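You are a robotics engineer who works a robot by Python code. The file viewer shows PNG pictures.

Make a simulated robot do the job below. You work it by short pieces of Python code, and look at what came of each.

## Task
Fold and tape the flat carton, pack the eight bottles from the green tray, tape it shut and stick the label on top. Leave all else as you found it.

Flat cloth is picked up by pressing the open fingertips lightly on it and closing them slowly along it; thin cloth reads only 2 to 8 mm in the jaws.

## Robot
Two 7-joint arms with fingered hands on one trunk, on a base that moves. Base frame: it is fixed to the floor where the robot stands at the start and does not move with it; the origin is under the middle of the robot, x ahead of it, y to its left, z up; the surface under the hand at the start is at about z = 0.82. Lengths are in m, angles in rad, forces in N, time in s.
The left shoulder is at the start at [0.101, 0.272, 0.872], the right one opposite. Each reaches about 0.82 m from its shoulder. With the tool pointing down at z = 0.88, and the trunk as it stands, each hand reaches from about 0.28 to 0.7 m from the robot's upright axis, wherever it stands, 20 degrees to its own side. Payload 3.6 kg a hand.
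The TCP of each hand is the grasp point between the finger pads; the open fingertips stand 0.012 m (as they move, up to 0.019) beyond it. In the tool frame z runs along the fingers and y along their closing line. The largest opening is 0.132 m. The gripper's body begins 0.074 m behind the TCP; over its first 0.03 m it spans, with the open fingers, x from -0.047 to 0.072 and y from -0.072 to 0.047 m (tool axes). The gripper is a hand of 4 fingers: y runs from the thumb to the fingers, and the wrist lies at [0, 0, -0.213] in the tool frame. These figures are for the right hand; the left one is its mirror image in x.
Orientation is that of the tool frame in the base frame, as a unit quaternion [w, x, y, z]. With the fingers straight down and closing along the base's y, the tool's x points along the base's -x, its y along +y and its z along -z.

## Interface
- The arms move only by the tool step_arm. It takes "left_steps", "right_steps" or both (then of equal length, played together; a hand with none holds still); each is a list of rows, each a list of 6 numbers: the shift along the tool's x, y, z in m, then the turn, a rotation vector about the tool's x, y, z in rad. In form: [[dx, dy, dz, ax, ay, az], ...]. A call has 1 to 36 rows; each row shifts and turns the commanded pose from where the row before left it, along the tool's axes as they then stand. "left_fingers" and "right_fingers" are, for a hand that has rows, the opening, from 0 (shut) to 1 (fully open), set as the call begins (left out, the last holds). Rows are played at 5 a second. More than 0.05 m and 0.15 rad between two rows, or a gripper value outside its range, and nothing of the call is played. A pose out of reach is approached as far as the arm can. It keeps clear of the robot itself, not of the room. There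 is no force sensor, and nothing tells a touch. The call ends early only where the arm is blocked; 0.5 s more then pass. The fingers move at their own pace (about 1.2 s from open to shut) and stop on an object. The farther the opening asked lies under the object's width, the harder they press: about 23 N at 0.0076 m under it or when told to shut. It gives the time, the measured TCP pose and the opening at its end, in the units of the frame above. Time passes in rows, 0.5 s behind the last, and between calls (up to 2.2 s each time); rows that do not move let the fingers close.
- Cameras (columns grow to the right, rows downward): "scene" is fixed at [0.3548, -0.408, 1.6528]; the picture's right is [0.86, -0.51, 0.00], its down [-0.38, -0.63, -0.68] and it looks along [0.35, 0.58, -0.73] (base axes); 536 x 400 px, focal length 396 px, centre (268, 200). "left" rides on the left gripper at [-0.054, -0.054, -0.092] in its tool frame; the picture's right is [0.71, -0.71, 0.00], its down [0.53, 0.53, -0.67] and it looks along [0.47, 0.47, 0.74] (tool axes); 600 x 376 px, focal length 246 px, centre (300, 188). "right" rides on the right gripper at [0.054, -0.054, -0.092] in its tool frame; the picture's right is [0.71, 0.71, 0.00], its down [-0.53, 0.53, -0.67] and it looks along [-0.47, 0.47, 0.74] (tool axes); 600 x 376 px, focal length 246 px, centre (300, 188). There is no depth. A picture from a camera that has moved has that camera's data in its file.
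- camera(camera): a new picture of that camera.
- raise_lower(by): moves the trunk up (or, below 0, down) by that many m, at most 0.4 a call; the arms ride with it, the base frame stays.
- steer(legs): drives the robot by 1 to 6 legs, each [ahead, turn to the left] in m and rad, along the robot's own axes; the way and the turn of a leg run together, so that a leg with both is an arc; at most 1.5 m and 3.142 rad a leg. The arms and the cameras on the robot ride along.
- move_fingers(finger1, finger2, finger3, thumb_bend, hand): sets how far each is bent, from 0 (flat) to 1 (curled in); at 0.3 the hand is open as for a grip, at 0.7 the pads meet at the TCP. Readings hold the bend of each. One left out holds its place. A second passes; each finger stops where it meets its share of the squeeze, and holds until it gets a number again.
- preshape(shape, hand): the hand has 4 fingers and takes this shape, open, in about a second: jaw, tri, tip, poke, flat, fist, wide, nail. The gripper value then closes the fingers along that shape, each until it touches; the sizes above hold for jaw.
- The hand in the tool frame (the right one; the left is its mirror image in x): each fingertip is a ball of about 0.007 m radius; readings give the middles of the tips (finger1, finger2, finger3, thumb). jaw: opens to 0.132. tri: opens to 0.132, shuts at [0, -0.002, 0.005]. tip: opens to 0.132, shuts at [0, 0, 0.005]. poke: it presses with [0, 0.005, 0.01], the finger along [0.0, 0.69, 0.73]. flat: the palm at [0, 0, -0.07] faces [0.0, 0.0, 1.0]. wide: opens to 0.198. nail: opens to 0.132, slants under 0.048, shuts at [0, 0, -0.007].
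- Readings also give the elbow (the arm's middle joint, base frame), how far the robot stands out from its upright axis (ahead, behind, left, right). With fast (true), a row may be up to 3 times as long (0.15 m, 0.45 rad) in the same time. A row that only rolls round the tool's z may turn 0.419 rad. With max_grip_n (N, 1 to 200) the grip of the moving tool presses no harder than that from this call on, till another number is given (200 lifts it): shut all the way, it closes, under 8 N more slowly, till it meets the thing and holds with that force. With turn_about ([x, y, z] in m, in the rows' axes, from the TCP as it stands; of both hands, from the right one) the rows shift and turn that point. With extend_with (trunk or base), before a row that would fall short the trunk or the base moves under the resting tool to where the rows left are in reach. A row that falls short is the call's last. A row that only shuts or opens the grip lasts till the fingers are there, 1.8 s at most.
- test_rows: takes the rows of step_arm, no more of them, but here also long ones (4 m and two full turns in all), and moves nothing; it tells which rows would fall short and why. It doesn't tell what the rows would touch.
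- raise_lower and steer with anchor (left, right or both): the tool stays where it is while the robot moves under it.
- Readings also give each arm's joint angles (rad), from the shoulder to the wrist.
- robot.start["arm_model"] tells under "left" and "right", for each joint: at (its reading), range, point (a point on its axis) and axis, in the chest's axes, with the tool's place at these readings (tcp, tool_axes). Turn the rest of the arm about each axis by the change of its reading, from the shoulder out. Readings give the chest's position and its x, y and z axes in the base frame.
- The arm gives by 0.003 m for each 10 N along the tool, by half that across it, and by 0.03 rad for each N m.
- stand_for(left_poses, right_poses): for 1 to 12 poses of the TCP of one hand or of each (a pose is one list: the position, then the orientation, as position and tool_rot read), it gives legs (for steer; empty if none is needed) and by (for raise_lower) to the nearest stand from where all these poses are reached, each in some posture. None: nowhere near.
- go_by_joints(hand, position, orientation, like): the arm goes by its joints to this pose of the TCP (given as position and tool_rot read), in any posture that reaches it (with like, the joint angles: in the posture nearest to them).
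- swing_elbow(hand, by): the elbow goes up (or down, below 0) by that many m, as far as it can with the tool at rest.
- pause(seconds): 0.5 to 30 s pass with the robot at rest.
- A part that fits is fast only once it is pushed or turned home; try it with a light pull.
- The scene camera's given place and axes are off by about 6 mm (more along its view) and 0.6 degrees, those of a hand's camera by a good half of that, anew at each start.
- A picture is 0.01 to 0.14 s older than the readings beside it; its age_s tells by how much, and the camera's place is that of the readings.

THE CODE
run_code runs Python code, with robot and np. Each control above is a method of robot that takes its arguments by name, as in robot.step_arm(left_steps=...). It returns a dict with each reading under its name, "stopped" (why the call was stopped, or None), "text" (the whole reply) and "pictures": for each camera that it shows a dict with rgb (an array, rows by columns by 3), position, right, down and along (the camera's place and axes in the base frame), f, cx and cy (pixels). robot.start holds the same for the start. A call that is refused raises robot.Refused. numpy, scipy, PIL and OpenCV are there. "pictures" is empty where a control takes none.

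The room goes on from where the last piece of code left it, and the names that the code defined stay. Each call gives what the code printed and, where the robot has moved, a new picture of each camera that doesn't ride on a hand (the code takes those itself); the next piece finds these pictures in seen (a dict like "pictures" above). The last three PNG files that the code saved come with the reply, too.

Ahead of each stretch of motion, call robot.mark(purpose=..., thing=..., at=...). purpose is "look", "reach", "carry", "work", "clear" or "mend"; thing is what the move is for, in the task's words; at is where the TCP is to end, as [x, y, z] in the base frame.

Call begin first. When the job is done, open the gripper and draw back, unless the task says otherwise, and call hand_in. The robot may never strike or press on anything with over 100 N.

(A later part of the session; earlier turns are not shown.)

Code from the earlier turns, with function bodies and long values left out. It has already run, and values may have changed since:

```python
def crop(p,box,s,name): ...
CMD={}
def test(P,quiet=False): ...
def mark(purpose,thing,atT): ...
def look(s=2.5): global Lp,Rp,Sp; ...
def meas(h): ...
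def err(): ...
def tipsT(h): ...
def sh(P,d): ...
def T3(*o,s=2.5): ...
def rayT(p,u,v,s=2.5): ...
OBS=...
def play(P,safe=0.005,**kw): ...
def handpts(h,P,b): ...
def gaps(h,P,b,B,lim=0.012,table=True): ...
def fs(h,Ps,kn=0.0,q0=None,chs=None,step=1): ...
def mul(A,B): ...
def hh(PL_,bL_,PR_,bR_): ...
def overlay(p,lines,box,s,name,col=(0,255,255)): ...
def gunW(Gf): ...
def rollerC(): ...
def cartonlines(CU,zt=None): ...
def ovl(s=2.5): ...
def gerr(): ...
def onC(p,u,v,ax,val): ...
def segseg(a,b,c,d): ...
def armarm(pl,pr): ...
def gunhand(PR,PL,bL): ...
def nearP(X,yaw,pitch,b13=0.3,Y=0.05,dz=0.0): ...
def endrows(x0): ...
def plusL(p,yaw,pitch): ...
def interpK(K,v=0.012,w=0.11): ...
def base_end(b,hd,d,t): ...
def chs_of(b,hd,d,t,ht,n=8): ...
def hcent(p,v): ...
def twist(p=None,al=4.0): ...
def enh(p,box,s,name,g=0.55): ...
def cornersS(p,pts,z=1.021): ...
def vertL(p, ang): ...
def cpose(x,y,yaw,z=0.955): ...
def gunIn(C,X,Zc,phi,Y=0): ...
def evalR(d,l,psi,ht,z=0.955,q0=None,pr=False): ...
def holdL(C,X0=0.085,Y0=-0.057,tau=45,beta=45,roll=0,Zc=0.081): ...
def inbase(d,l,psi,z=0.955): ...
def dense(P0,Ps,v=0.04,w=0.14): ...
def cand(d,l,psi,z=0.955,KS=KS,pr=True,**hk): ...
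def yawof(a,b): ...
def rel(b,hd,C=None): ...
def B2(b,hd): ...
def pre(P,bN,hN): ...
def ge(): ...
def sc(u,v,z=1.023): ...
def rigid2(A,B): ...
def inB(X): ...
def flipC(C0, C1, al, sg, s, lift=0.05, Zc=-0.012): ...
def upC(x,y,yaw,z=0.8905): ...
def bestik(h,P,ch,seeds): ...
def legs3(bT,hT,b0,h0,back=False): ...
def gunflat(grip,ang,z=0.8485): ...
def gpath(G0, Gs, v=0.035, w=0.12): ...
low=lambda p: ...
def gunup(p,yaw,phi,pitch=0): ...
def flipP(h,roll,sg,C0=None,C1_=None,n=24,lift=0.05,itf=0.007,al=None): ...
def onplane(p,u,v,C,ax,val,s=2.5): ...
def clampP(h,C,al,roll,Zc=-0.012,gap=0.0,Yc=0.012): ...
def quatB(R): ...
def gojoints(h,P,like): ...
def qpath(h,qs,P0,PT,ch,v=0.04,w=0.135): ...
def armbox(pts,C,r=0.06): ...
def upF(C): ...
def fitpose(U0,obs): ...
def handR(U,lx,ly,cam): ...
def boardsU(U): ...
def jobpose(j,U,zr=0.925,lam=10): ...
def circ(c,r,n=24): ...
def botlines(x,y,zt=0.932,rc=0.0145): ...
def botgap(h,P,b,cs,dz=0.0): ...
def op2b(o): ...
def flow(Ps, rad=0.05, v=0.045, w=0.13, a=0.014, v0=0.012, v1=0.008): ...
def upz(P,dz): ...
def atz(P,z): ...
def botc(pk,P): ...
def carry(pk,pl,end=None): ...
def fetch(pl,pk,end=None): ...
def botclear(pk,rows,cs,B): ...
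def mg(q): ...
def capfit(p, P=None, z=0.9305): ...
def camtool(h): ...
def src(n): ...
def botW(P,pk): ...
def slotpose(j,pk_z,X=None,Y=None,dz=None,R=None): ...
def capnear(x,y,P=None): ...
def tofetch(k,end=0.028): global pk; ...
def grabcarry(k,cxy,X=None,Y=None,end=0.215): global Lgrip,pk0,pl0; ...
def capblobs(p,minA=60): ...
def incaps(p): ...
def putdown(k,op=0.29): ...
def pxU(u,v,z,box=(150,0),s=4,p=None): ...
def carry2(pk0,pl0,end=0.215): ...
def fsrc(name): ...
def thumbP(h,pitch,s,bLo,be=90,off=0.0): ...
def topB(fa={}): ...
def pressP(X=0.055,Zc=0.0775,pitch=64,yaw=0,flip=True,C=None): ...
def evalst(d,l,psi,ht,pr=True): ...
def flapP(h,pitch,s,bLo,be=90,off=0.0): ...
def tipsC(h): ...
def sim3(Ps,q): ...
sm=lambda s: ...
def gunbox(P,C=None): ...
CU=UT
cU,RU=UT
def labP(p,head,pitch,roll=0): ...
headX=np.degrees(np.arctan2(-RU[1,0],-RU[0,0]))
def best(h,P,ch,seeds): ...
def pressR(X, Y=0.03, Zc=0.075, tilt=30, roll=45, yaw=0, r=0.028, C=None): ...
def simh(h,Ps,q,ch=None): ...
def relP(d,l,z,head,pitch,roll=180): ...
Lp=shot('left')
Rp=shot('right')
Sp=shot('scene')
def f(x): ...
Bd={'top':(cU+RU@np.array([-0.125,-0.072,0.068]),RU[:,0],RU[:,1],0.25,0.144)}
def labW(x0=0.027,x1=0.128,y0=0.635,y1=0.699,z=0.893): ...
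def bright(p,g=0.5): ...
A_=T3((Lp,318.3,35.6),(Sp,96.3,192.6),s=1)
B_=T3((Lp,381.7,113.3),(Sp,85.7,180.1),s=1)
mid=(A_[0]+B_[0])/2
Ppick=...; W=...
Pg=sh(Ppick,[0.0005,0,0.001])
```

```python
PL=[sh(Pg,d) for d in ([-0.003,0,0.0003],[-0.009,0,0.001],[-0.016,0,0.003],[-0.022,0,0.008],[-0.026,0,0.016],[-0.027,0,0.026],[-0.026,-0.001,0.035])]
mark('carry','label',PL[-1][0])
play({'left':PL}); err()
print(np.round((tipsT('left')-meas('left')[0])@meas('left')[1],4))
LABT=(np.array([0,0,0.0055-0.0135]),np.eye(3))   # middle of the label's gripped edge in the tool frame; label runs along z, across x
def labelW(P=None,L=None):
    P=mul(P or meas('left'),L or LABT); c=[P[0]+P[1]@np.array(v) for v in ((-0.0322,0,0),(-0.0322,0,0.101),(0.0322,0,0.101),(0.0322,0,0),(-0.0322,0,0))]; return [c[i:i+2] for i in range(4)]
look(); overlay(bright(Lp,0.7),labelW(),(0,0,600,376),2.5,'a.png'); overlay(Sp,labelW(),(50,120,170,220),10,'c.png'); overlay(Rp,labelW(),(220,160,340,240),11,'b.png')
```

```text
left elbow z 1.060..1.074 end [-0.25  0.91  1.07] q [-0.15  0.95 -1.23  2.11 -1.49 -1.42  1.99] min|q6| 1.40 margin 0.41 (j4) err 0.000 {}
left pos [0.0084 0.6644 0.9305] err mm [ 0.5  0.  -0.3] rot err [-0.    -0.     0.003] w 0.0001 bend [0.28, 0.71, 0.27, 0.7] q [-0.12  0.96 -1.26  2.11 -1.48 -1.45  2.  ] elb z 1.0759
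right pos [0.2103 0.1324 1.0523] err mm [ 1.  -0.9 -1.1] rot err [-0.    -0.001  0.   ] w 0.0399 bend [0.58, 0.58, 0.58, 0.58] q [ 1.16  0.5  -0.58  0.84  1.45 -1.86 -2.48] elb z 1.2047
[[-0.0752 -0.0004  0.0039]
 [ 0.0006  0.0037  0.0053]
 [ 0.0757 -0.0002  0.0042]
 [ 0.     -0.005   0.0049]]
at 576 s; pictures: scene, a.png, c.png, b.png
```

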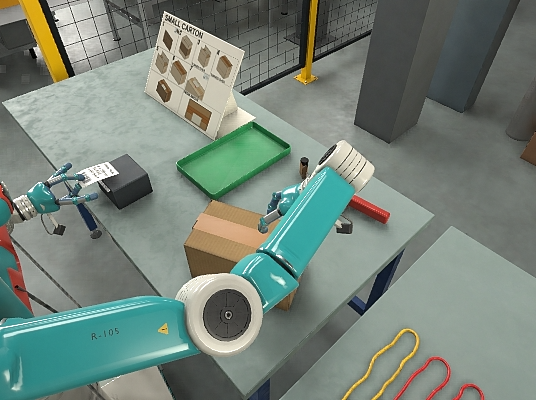

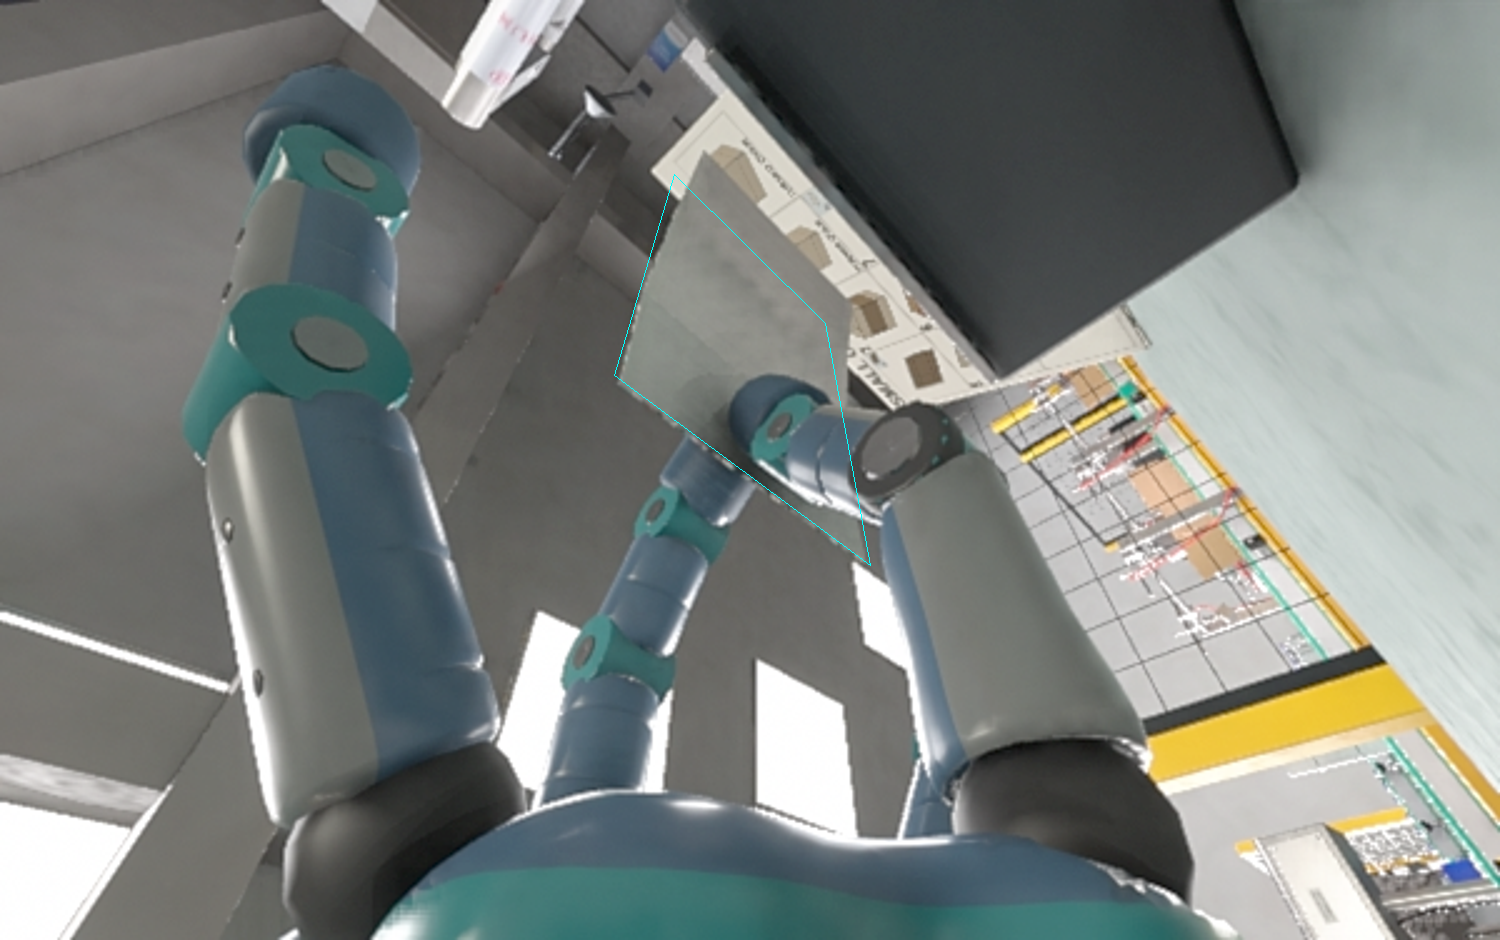

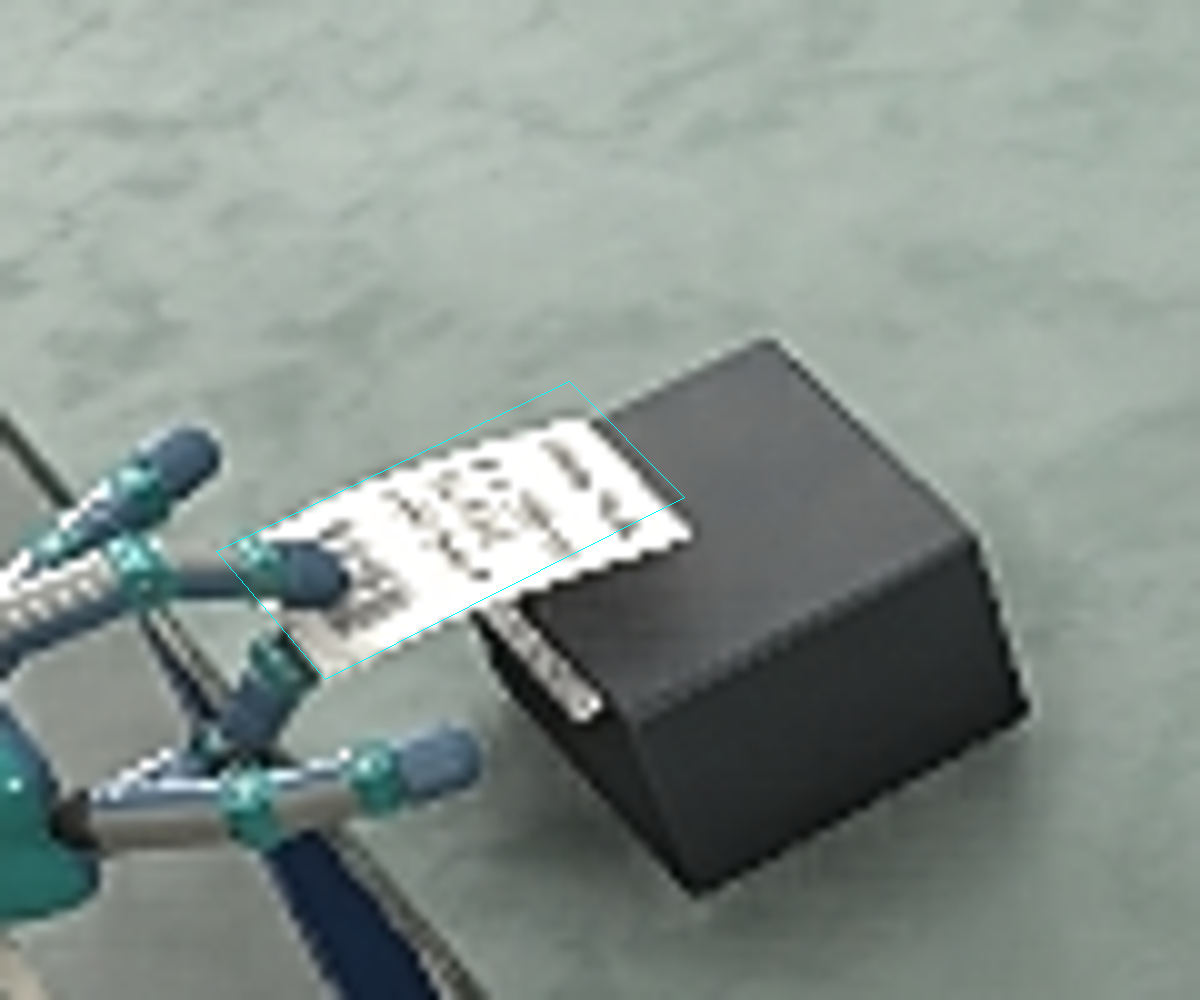

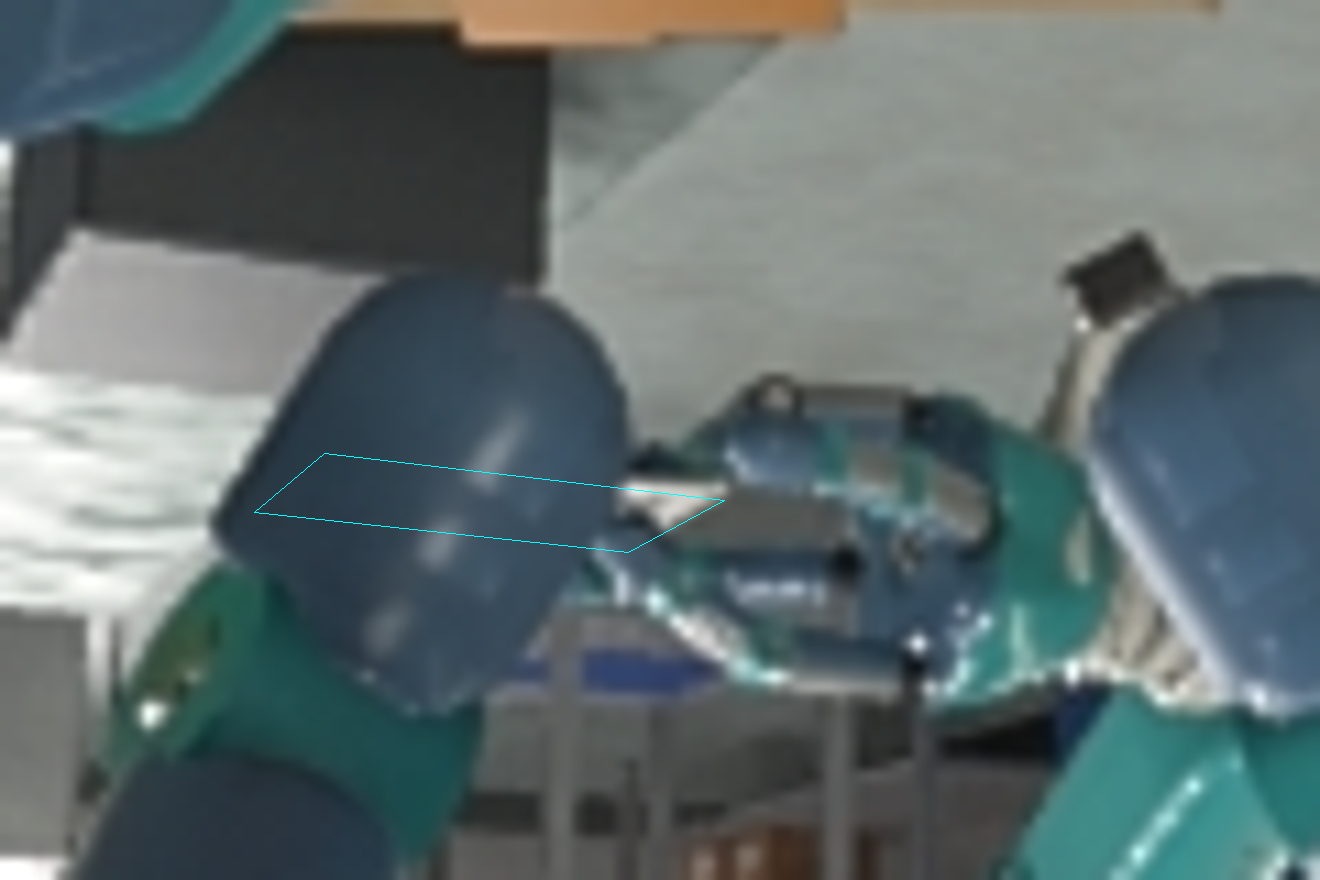

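```python
def topW(C=None,Zt=0.0675):
    C=C or CU; f=lambda x,y:C[0]+C[1]@np.array([x,y,Zt])
    return [[f(-0.1205,y),f(0.1205,y)] for y in (-0.0705,-0.024,0,0.024,0.0705)]+[[f(x,-0.0705),f(x,0.0705)] for x in (-0.1205,0.1205)]
def tgtW(X=0,Y=0.031,Zt=0.068):
    c=[cU+RU@np.array([X+a,Y+b,Zt]) for a,b in ((-0.0505,-0.0322),(0.0505,-0.0322),(0.0505,0.0322),(-0.0505,0.0322),(-0.0505,-0.0322))]; return [c[i:i+2] for i in range(4)]
overlay(Rp,topW()+tgtW(),(100,0,420,200),4.5,'b.png')
for uv in ((950,0),(868,275),(828,401),(310,0),(500,320),(525,0),(740,0),(741,405)): print(uv,np.round(onplane(Rp,*uv,CU,2,0.067),4))
# far corners of the hanging label
for a,b in (((707,152),(50+590/10,120+420/10)),((852,305),(50+692/10,120+535/10))):
    X,e=T3((Lp,a[0]/2.5,a[1]/2.5),(Sp,*b),s=1); print(X,e,np.round((X-meas('left')[0])@meas('left')[1],4))
def labC(X,Zc,pitch,Y=0.031): return labP(cU+RU@np.array([X,Y,Zc]),headX,pitch,180)
Pa=labC(0.030,0.135,22)
PL=flow([CMD['left'],labP([0.035,0.625,0.985],-8,0,180),labP([0.115,0.47,1.01],-42,5,180),labC(0.075,0.14,17),Pa],rad=0.05,v=0.03,w=0.10,a=0.008,v0=0.008,v1=0.005)
oL=fs('left',PL,step=2)
print([gaps('left',p,[0.28,0.7,0.28,0.7],Bd,0.04) for p in PL])
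def standgap(p):
    X,Rr,N=handpts('left',p,[0.28,0.7,0.28,0.7]); lo,hi=map(np.array,OBS['stand']); lo=lo+[0.025,0,0]; return round(float((np.linalg.norm(np.maximum(0,np.maximum(lo-X,X-hi)),axis=1)-Rr).min()),3)
print([standgap(p) for p in PL]); print(hh(Pa,[0.28,0.7,0.28,0.7],CMD['right'],0.58))
test({'left':PL+[labC(0.036,0.09,34)]})
```

```text
(950, 0) [-0.0968  0.0725  0.067 ]
(868, 275) [0.0006 0.0724 0.067 ]
(828, 401) [0.1115 0.0711 0.067 ]
(310, 0) [-0.097  -0.0664  0.067 ]
(500, 320) [ 0.0308 -0.0746  0.067 ]
(525, 0) [-0.0969 -0.0197  0.067 ]
(740, 0) [-0.0969  0.0269  0.067 ]
(741, 405) [0.1166 0.0241 0.067 ]
[0.0971 0.6469 0.9332] [[-0.5, 28.9], [5.1, 5.1]] [-0.0178  0.0027  0.0887]
[0.0986 0.6776 0.9043] [[0.2, -31.2], [-7.0, -4.4]] [ 0.0129 -0.0262  0.0903]
0 [0.012 0.658 0.94 ] q [-0.11  0.97 -1.27  2.14 -1.47 -1.43  1.97] elb [-0.24  0.91  1.08] wr [-0.15  0.66  0.94] {} 
2 [0.028 0.629 0.972] q [-0.05  1.01 -1.26  2.26 -1.42 -1.34  1.89] elb [-0.22  0.92  1.09] wr [-0.13  0.65  0.97] {} 
4 [0.053 0.582 0.992] q [ 0.08  1.03 -1.26  2.31 -1.3  -1.18  1.82] elb [-0.18  0.92  1.09] wr [-0.1   0.63  1.  ] {} 
6 [0.08  0.532 1.001] q [ 0.24  1.02 -1.26  2.3  -1.15 -0.99  1.79] elb [-0.14  0.91  1.1 ] wr [-0.06  0.61  1.01] {} 
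8 [0.104 0.48  1.009] q [ 0.41  0.99 -1.27  2.24 -0.99 -0.8   1.76] elb [-0.1   0.89  1.11] wr [-0.02  0.58  1.02] {} 
10 [0.117 0.423 1.015] q [ 0.6   0.91 -1.32  2.19 -0.77 -0.72  1.66] elb [-0.05  0.86  1.11] wr [0.01 0.54 1.04] {} 
12 [0.124 0.366 1.021] q [ 0.78  0.8  -1.39  2.11 -0.55 -0.69  1.56] elb [-0.01  0.82  1.13] wr [0.03 0.49 1.05] {} 
14 [0.131 0.308 1.027] q [ 0.97  0.68 -1.45  1.99 -0.36 -0.63  1.52] elb [0.03 0.77 1.15] wr [0.05 0.44 1.07] {} 
16 [0.145 0.256 1.027] q [ 1.14  0.56 -1.51  1.83 -0.17 -0.57  1.5 ] elb [0.06 0.71 1.18] wr [0.08 0.39 1.08] {} 
18 [0.155 0.234 1.026] q [ 1.22  0.49 -1.54  1.74 -0.06 -0.55  1.49] elb [0.07 0.69 1.2 ] wr [0.09 0.36 1.08] {} 
[{}, {}, {}, {}, {}, {}, {}, {}, {}, {}, {}, {}, {}, {}, {}, {'top': (36, 'th.p')}, {'top': (37, 'th.p')}, {'top': (38, 'th.p')}, {'top': (38, 'th.p')}]
[0.044, 0.05, 0.057, 0.062, 0.063, 0.068, 0.08, 0.089, 0.096, 0.112, 0.124, 0.132, 0.144, 0.159, 0.177, 0.199, 0.219, 0.233, 0.241]
(np.float64(0.078), 'f2.tip', 'f2.tip')
20 rows; every row is in reach
left fingertips at the last pose, as now bent (base frame): [[0.498, 0.044, 0.979], [0.559, 0.088, 0.982], [0.616, 0.137, 0.979], [0.555, 0.092, 0.974]]
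at 576 s; pictures: scene, b.png
```

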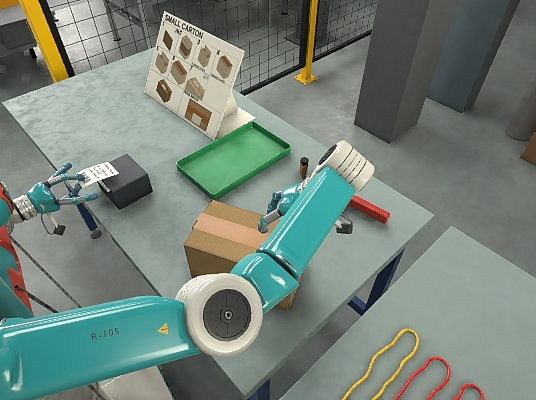

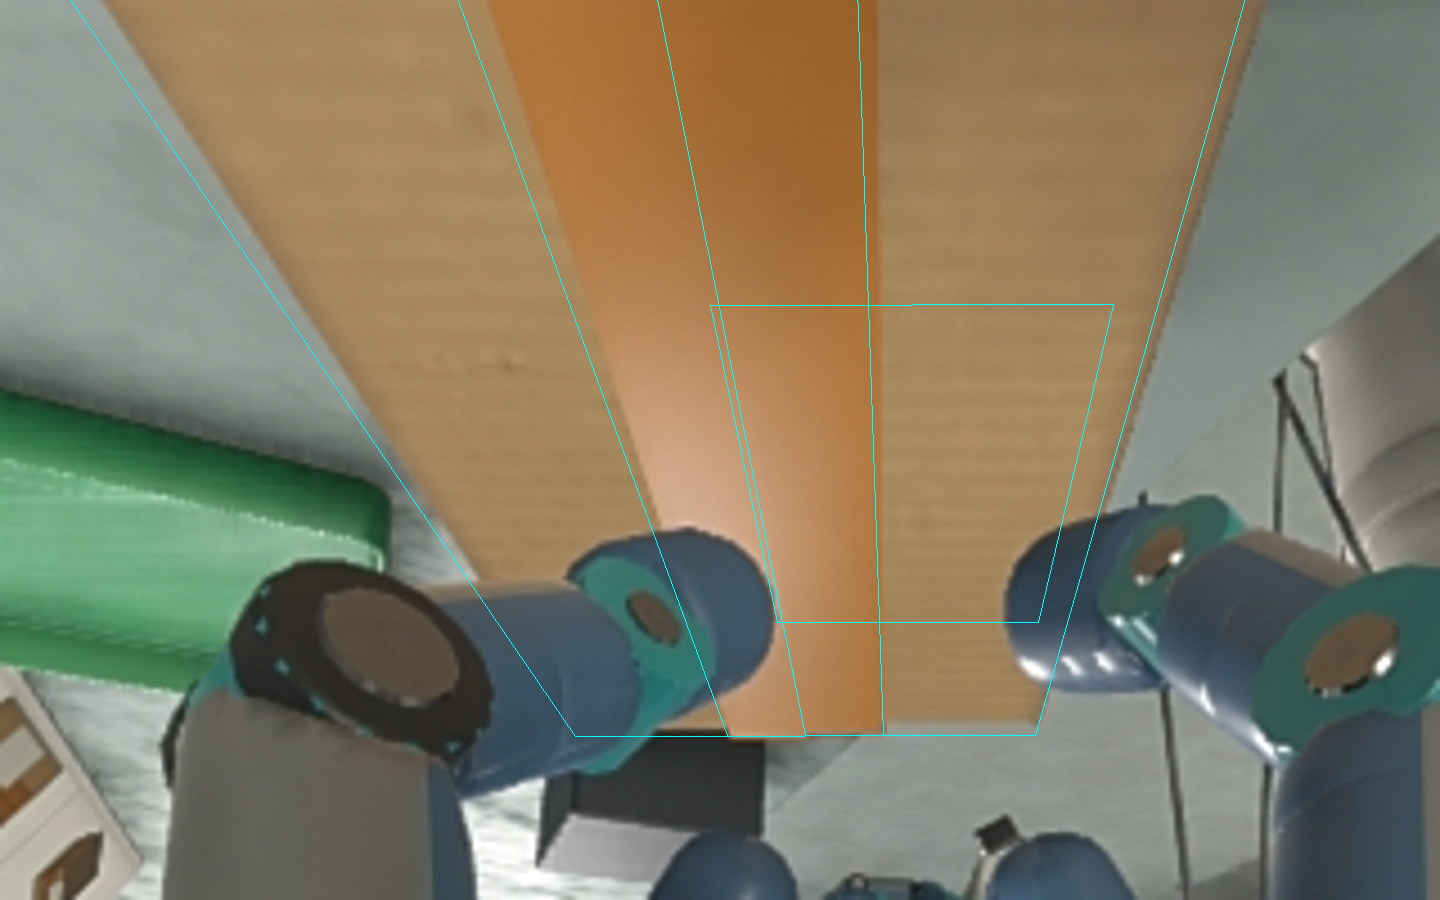

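```python
YL=0.0325
Pa=labC(0.028,0.132,22,YL)
PL=flow([CMD['left'],labP([0.035,0.625,0.985],-8,0,180),labP([0.115,0.47,1.01],-42,5,180),labC(0.075,0.138,17,YL),Pa],rad=0.05,v=0.03,w=0.10,a=0.008,v0=0.008,v1=0.005)
mark('carry','label',labC(0.036,0.09,34,YL)[0])
play({'left':PL}); err(); look()
W=topW()+tgtW(0,YL)
overlay(bright(Lp,0.8),W,(0,0,600,376),2.5,'a.png'); overlay(Sp,W,(140,140,340,300),6.5,'c.png'); overlay(Rp,W,(150,40,420,240),5,'b.png')
```

```text
left elbow z 1.078..1.177 end [0.06 0.69 1.18] q [ 1.16  0.48 -1.48  1.73 -0.01 -0.54  1.36] min|q6| 0.54 margin 0.20 (j4) err 0.000 {}
left pos [0.155  0.2322 1.0231] err mm [0.  1.1 0.5] rot err [-0.004 -0.004 -0.002] w 0.0001 bend [0.28, 0.71, 0.27, 0.7] q [ 1.21  0.49 -1.53  1.74 -0.07 -0.55  1.47] elb z 1.1916
right pos [0.2106 0.1323 1.0526] err mm [ 1.4 -1.  -0.8] rot err [-0.    -0.001  0.   ] w 0.0399 bend [0.58, 0.58, 0.58, 0.58] q [ 1.16  0.5  -0.57  0.84  1.45 -1.86 -2.48] elb z 1.2047
at 580 s; pictures: scene, a.png, c.png, b.png
```

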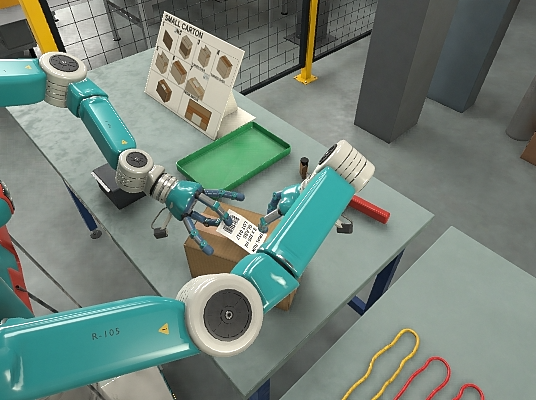

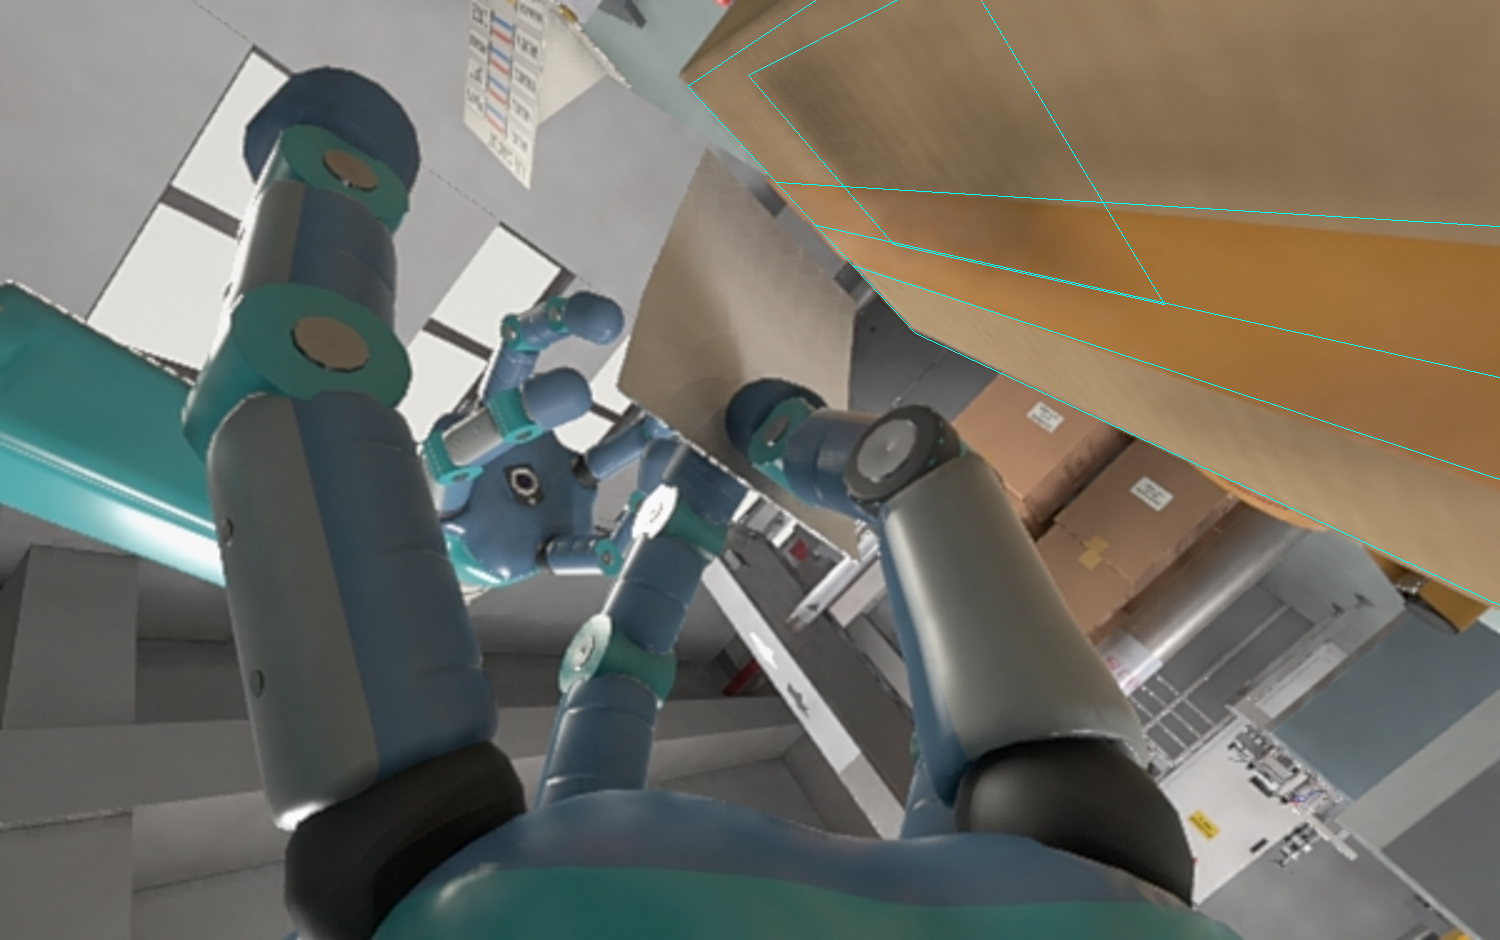

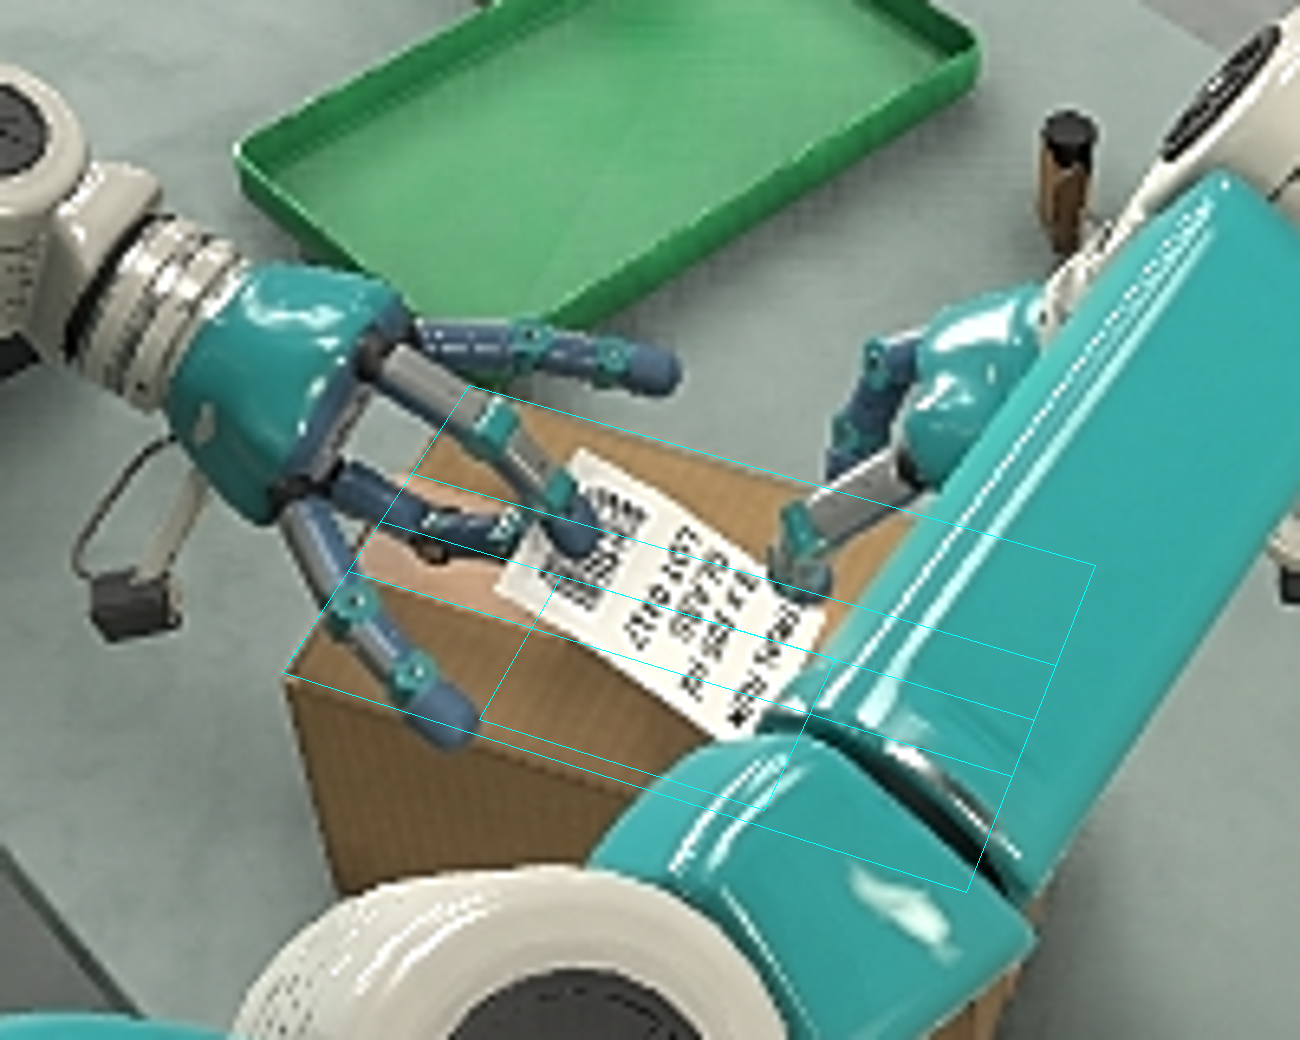

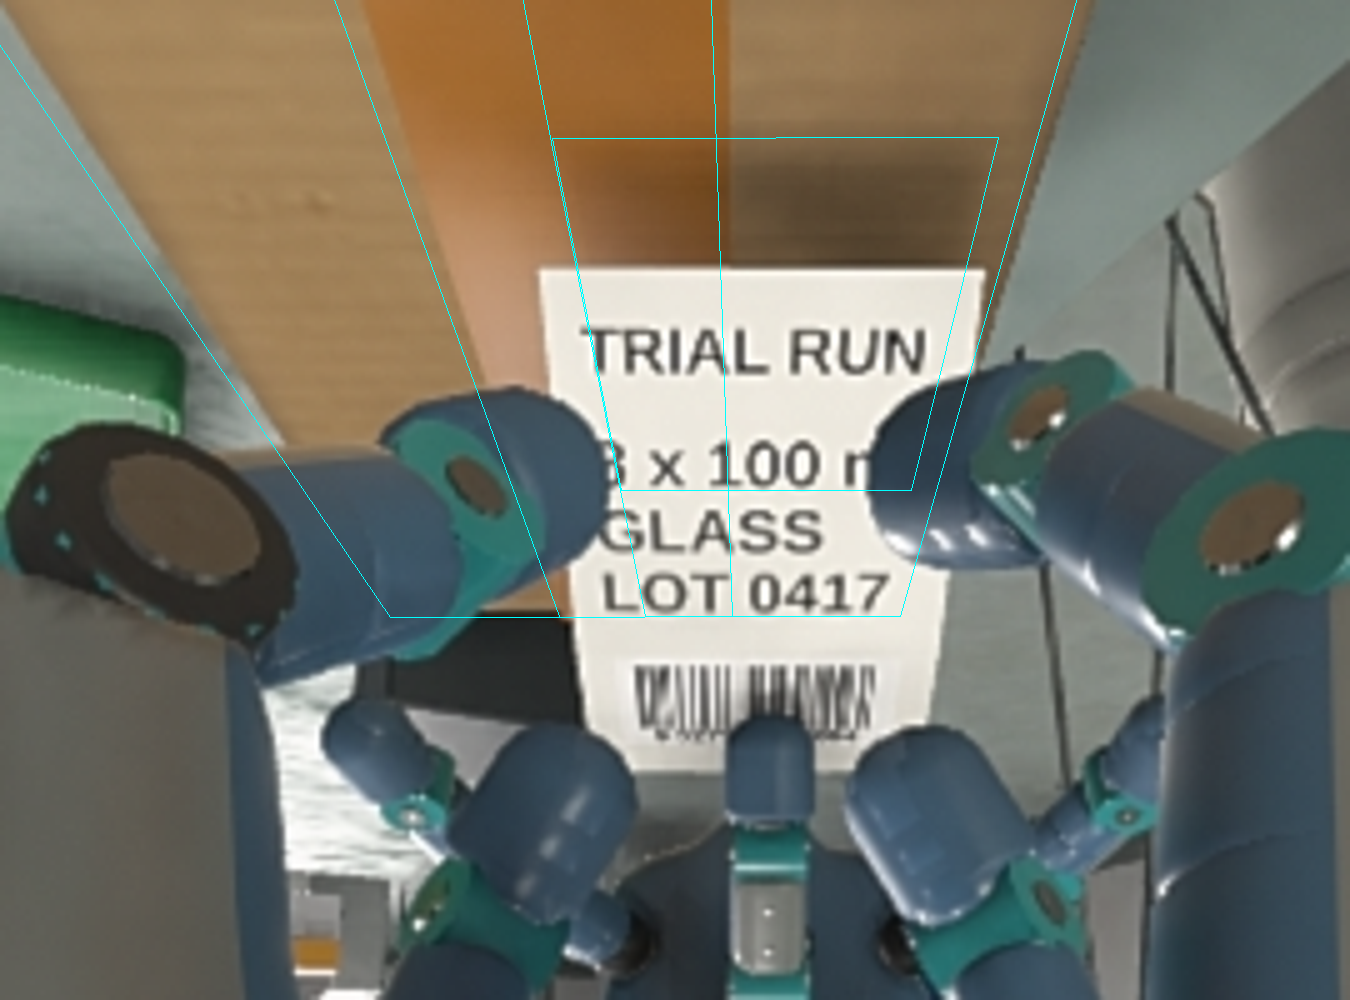

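```python
for a,b in (((709,150),(985,270)),((855,305),(539,268))):
    X,e=T3((Lp,a[0]/2.5,a[1]/2.5),(Rp,150+b[0]/5,40+b[1]/5),s=1); print(np.round((X-cU)@RU,4),e,np.round((X-meas('left')[0])@meas('left')[1],4))
print(np.round((tipsT('left')-cU)@RU,4))
bl=[0.28,0.7,0.28,0.7]
for k in ((0.024,0.115,24),(0.030,0.10,30),(0.034,0.091,34),(0.034,0.089,36),(0.034,0.087,38)):
    p=labC(*k,YL); X,Rr,N=handpts('left',p,bl); Xc=(X-cU)@RU; g=Xc[:,2]-Rr-0.0675; m=Xc[:,0]-Rr<0.125; i=np.where(m,g,1).argmin()
    print(k,round(g[i],4),N[i],hh(p,bl,pressR(-0.037,Y=YL,Zc=0.074,roll=-45,r=0.0265),0.58))
```

```text
[-0.0483  0.0615  0.0892] [[-0.4, -0.3], [-0.4, 0.0]] [-0.0295 -0.0117  0.0929]
[-0.0481 -0.0016  0.0893] [[-0.3, -1.2], [-1.0, 0.9]] [ 0.0336 -0.0118  0.0926]
[[ 0.0303  0.1072  0.1325]
 [ 0.0272  0.0317  0.1369]
 [ 0.0296 -0.0437  0.1328]
 [ 0.0298  0.0318  0.1298]]
(0.024, 0.115, 24) 0.0214 cam (np.float64(0.023), 'f2.tip', 'f2.m')
(0.03, 0.1, 30) 0.0123 th.p (np.float64(0.023), 'f2.tip', 'f2.tip')
(0.034, 0.091, 34) 0.0058 th.m (np.float64(0.024), 'f2.tip', 'f2.tip')
(0.034, 0.089, 36) 0.0047 th.m (np.float64(0.024), 'f2.tip', 'f2.tip')
(0.034, 0.087, 38) 0.0036 th.m (np.float64(0.023), 'f2.tip', 'f2.tip')
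at 580 s; pictures: none, as the robot has not moved
```

```python
YP=0.0352; YR=0.0335
KL=[(0.027,0.126,22),(0.026,0.118,22),(0.026,0.111,22),(0.028,0.105,24),(0.0305,0.099,27.5),(0.0325,0.094,31),(0.0335,0.090,35)]
PL=[labC(*k,YP) for k in KL]
pR=lambda X,Zc,**kw: pressR(X,Y=YR,Zc=Zc,roll=-45,r=0.0265,**kw)
PR=flow([CMD['right'],pR(-0.040,0.098),pR(-0.037,0.0725)],rad=0.015,v=0.014,a=0.003,v0=0.005,v1=0.003)
n=max(len(PR),len(PL)+3); PR=[CMD['right']]*(n-len(PR))+PR; PL+=[PL[-1]]*(n-len(PL))
print(n,[float(hh(a,bl,b,0.58)[0]) for a,b in zip(PL,PR)],[np.round((b[0]-cU)@RU,3).tolist() for b in PR[::2]])
assert test({'left':PL,'right':PR},True)
mark('work','label',PR[-1][0])
play({'left':PL,'right':PR}); err(); look()
print(np.round((tipsT('left')-cU)@RU,4),np.round((tipsT('right')-cU)@RU,4))
W=topW()+tgtW(0,YR)
overlay(bright(Lp,0.8),W,(0,0,600,376),2.5,'a.png'); overlay(Sp,W,(140,140,340,300),6.5,'c.png'); overlay(Rp,W,(100,0,500,300),3.5,'b.png')
```

```text
10 [0.072, 0.066, 0.059, 0.051, 0.043, 0.034, 0.028, 0.024, 0.023, 0.023] [[-0.075, 0.028, 0.16], [-0.06, 0.03, 0.146], [-0.042, 0.032, 0.127], [-0.027, 0.033, 0.107], [-0.024, 0.034, 0.09]]
  left elbow z 1.168..1.224 end [0.08 0.66 1.22] q [ 1.33  0.43 -1.65  1.66  0.3  -0.56  1.32] min|q6| 0.53 margin 0.80 (j4) err 0.000 {}
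  right elbow z 1.142..1.197 end [-0.05  0.01  1.14] q [ 0.97  0.43 -0.6   1.03  1.38 -1.74 -2.39] min|q6| 1.74 margin 0.15 (j6) err 0.000 {}
left pos [0.1504 0.2343 0.9816] err mm [ 0.1 -0.   0. ] rot err [ 0.001 -0.    -0.002] w 0.0001 bend [0.28, 0.71, 0.27, 0.7] q [ 1.39  0.43 -1.72  1.67  0.25 -0.54  1.43] elb z 1.2356
right pos [0.1809 0.1794 0.9769] err mm [ 1.7 -1.3  2. ] rot err [ 0.001 -0.001  0.002] w 0.0399 bend [0.58, 0.58, 0.58, 0.58] q [ 0.98  0.44 -0.61  1.03  1.39 -1.73 -2.38] elb z 1.1481
[[ 0.0347  0.1103  0.0903]
 [ 0.0307  0.0348  0.0939]
 [ 0.034  -0.0406  0.0904]
 [ 0.0349  0.0351  0.0878]] [[-0.0392  0.0516  0.0749]
 [-0.0061  0.0508  0.0941]
 [-0.0068  0.0134  0.0929]
 [-0.0381  0.0147  0.0752]]
at 582 s; pictures: scene, a.png, c.png, b.png
```

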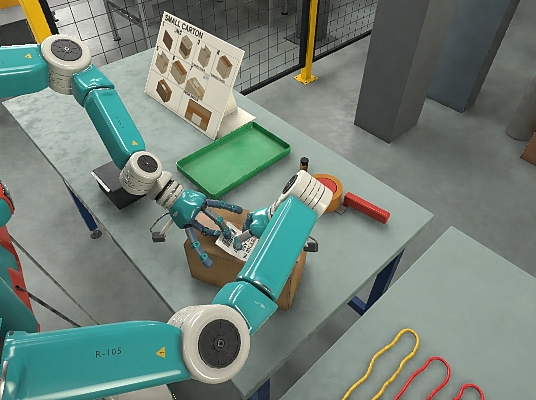

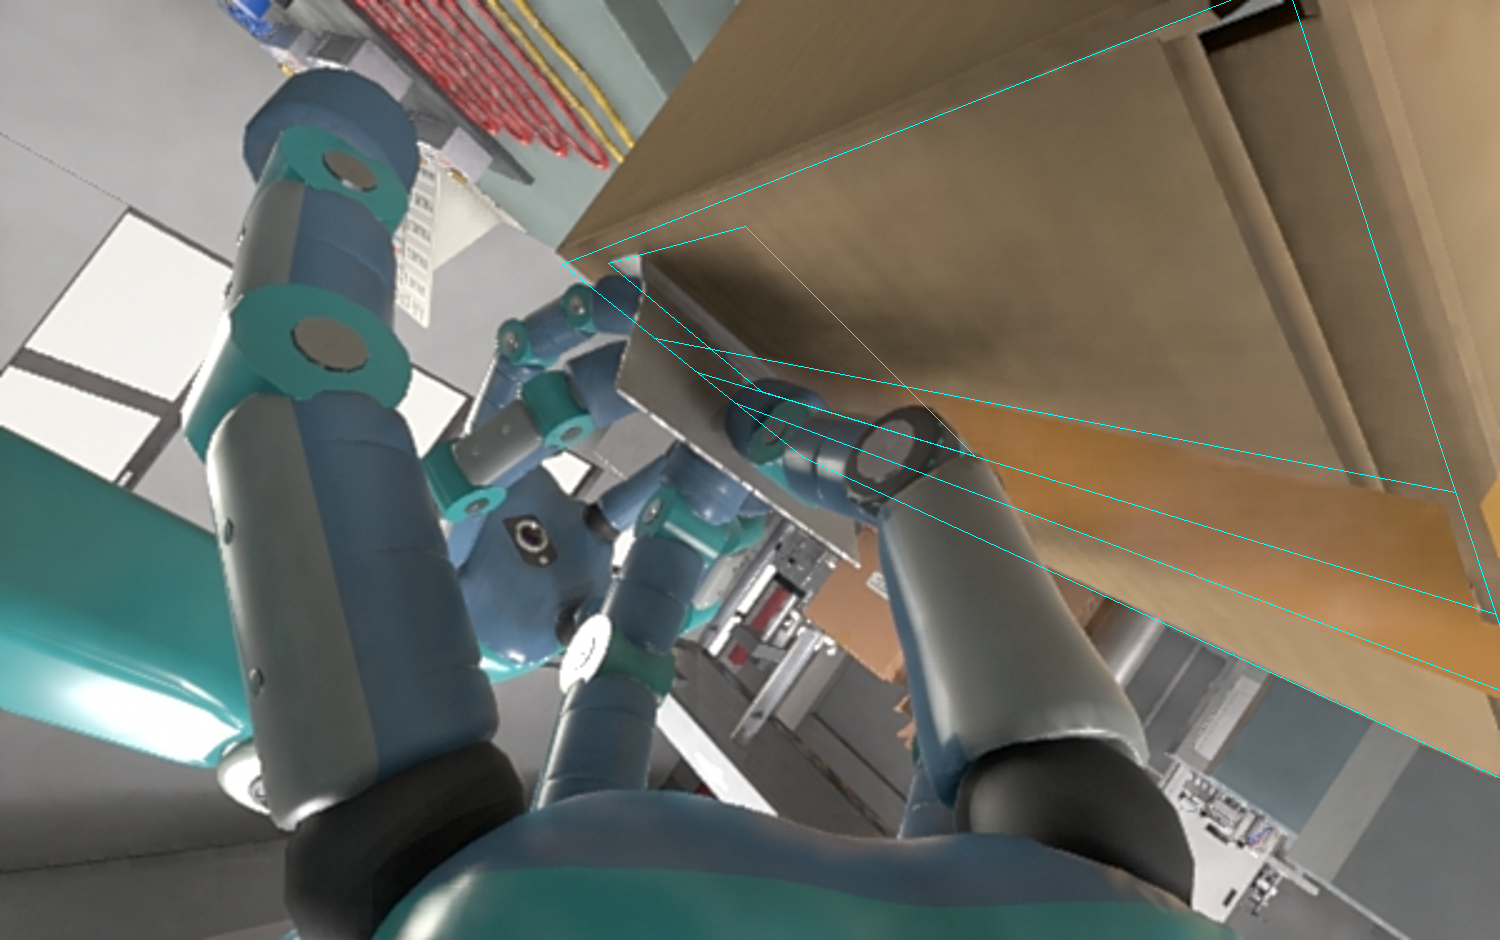

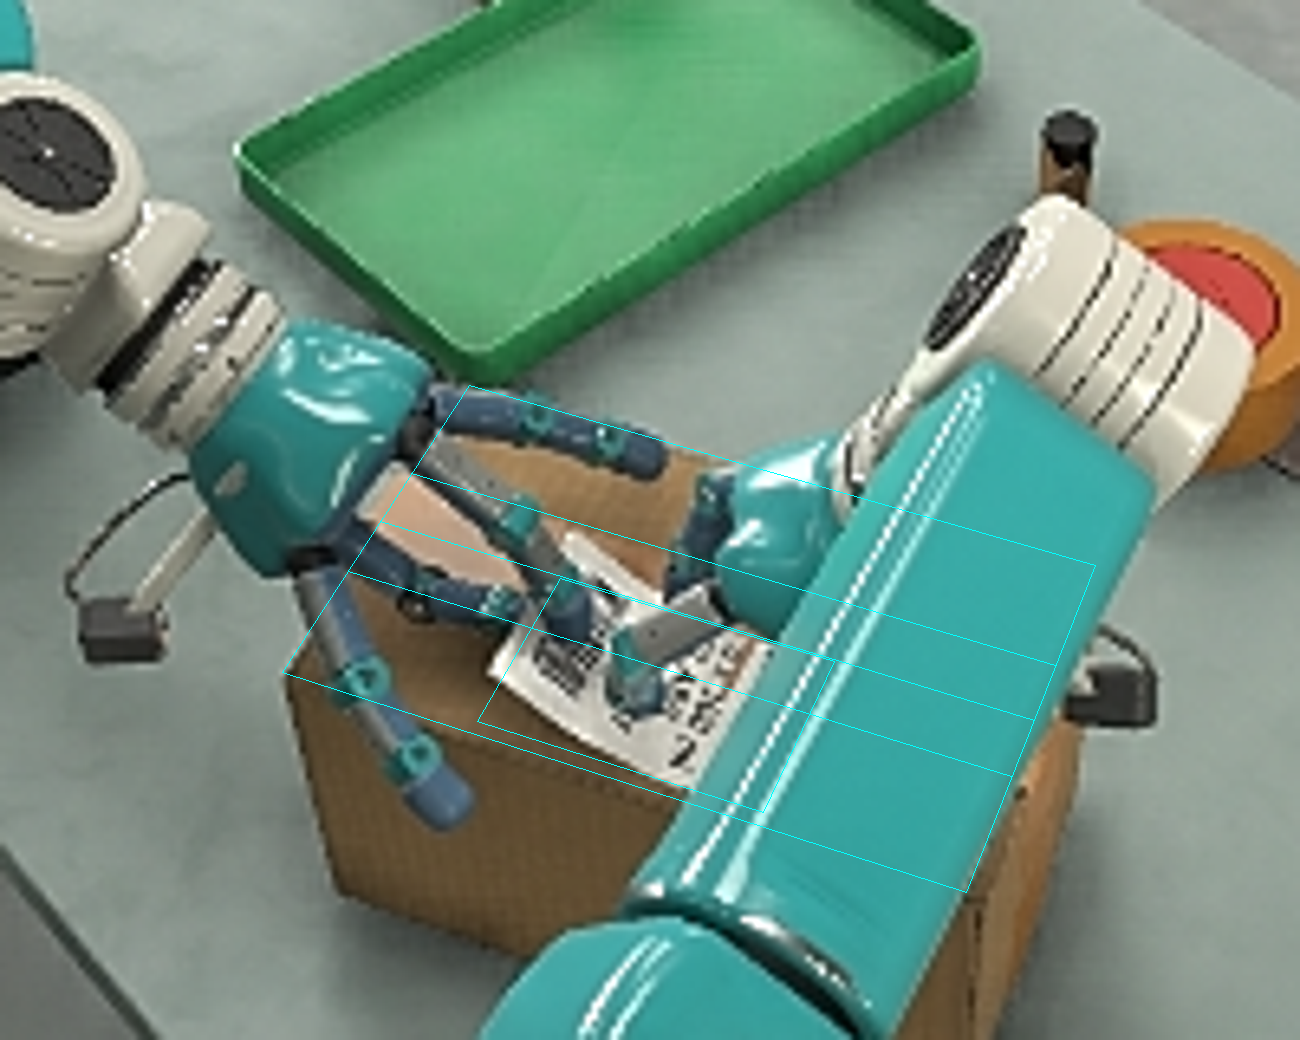

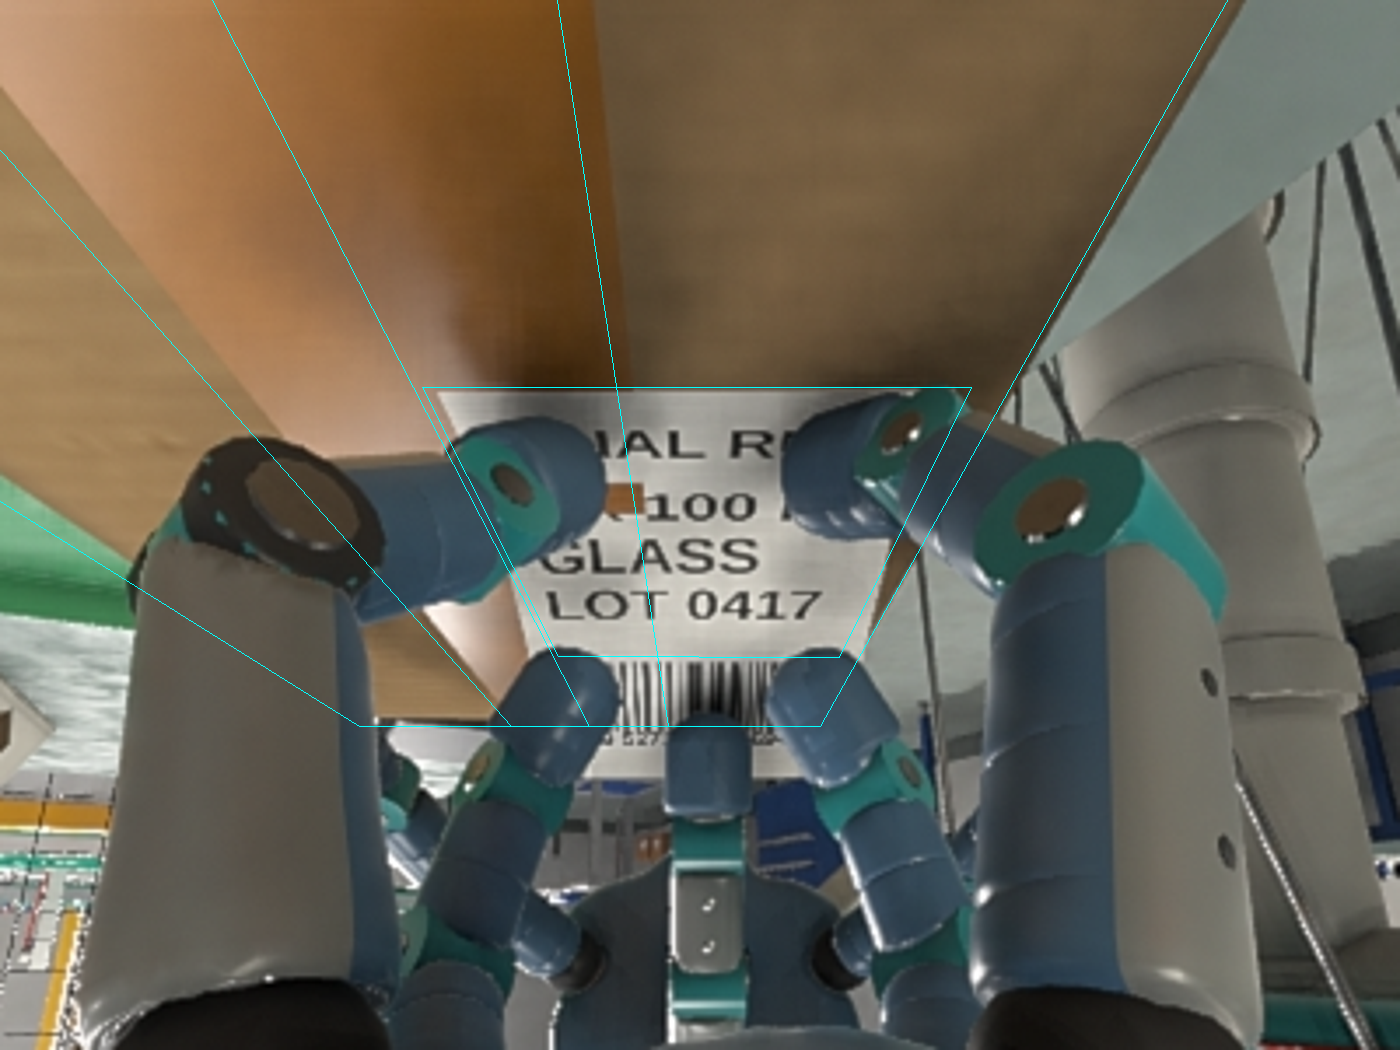

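```python
KL=[(0.0335,0.091,35),(0.034,0.093,35),(0.036,0.094,35),(0.043,0.094,35),(0.054,0.094,35),(0.068,0.098,35),(0.088,0.110,34),(0.112,0.128,33),(0.138,0.148,32),(0.158,0.163,31),(0.168,0.170,30)]
PL=[labC(*k,YP) for k in KL]
print(hh(PL[-1],[0.1,0.65,0.1,0.65],pR(0.043,0.073),0.58)); assert test({'left':PL},True)
mark('clear','label',PL[-1][0])
play({'left':PL},left_fingers=0.09); err(); look()
print(np.round((tipsT('right')-cU)@RU,4))
overlay(bright(Lp,0.8),W,(0,0,600,376),2.5,'a.png'); overlay(Sp,W,(140,140,340,300),6.5,'c.png'); overlay(Rp,W,(100,0,500,300),3.5,'b.png')
```

```text
(np.float64(0.092), 'f2.tip', 'f2.p')
  left elbow z 1.228..1.253 end [0.05 0.79 1.25] q [ 1.27  0.88 -1.58  2.28  0.15 -0.72  1.37] min|q6| 0.54 margin 0.23 (j4) err 0.000 {}
left pos [0.0892 0.3562 1.0616] err mm [-0.6  1.5  0.4] rot err [-0.004  0.     0.002] w 0.0116 bend [0.09, 0.66, 0.06, 0.67] q [ 1.35  0.89 -1.66  2.29  0.09 -0.72  1.49] elb z 1.2731
right pos [0.1805 0.1799 0.9767] err mm [ 1.3 -0.8  1.8] rot err [ 0.002 -0.004  0.002] w 0.0403 bend [0.58, 0.58, 0.58, 0.58] q [ 0.98  0.44 -0.61  1.04  1.39 -1.73 -2.38] elb z 1.1401
[[-0.0379  0.0518  0.0741]
 [-0.0055  0.0509  0.0939]
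 [-0.0062  0.0136  0.0928]
 [-0.0377  0.0141  0.074 ]]
at 585 s; pictures: scene, a.png, c.png, b.png
```

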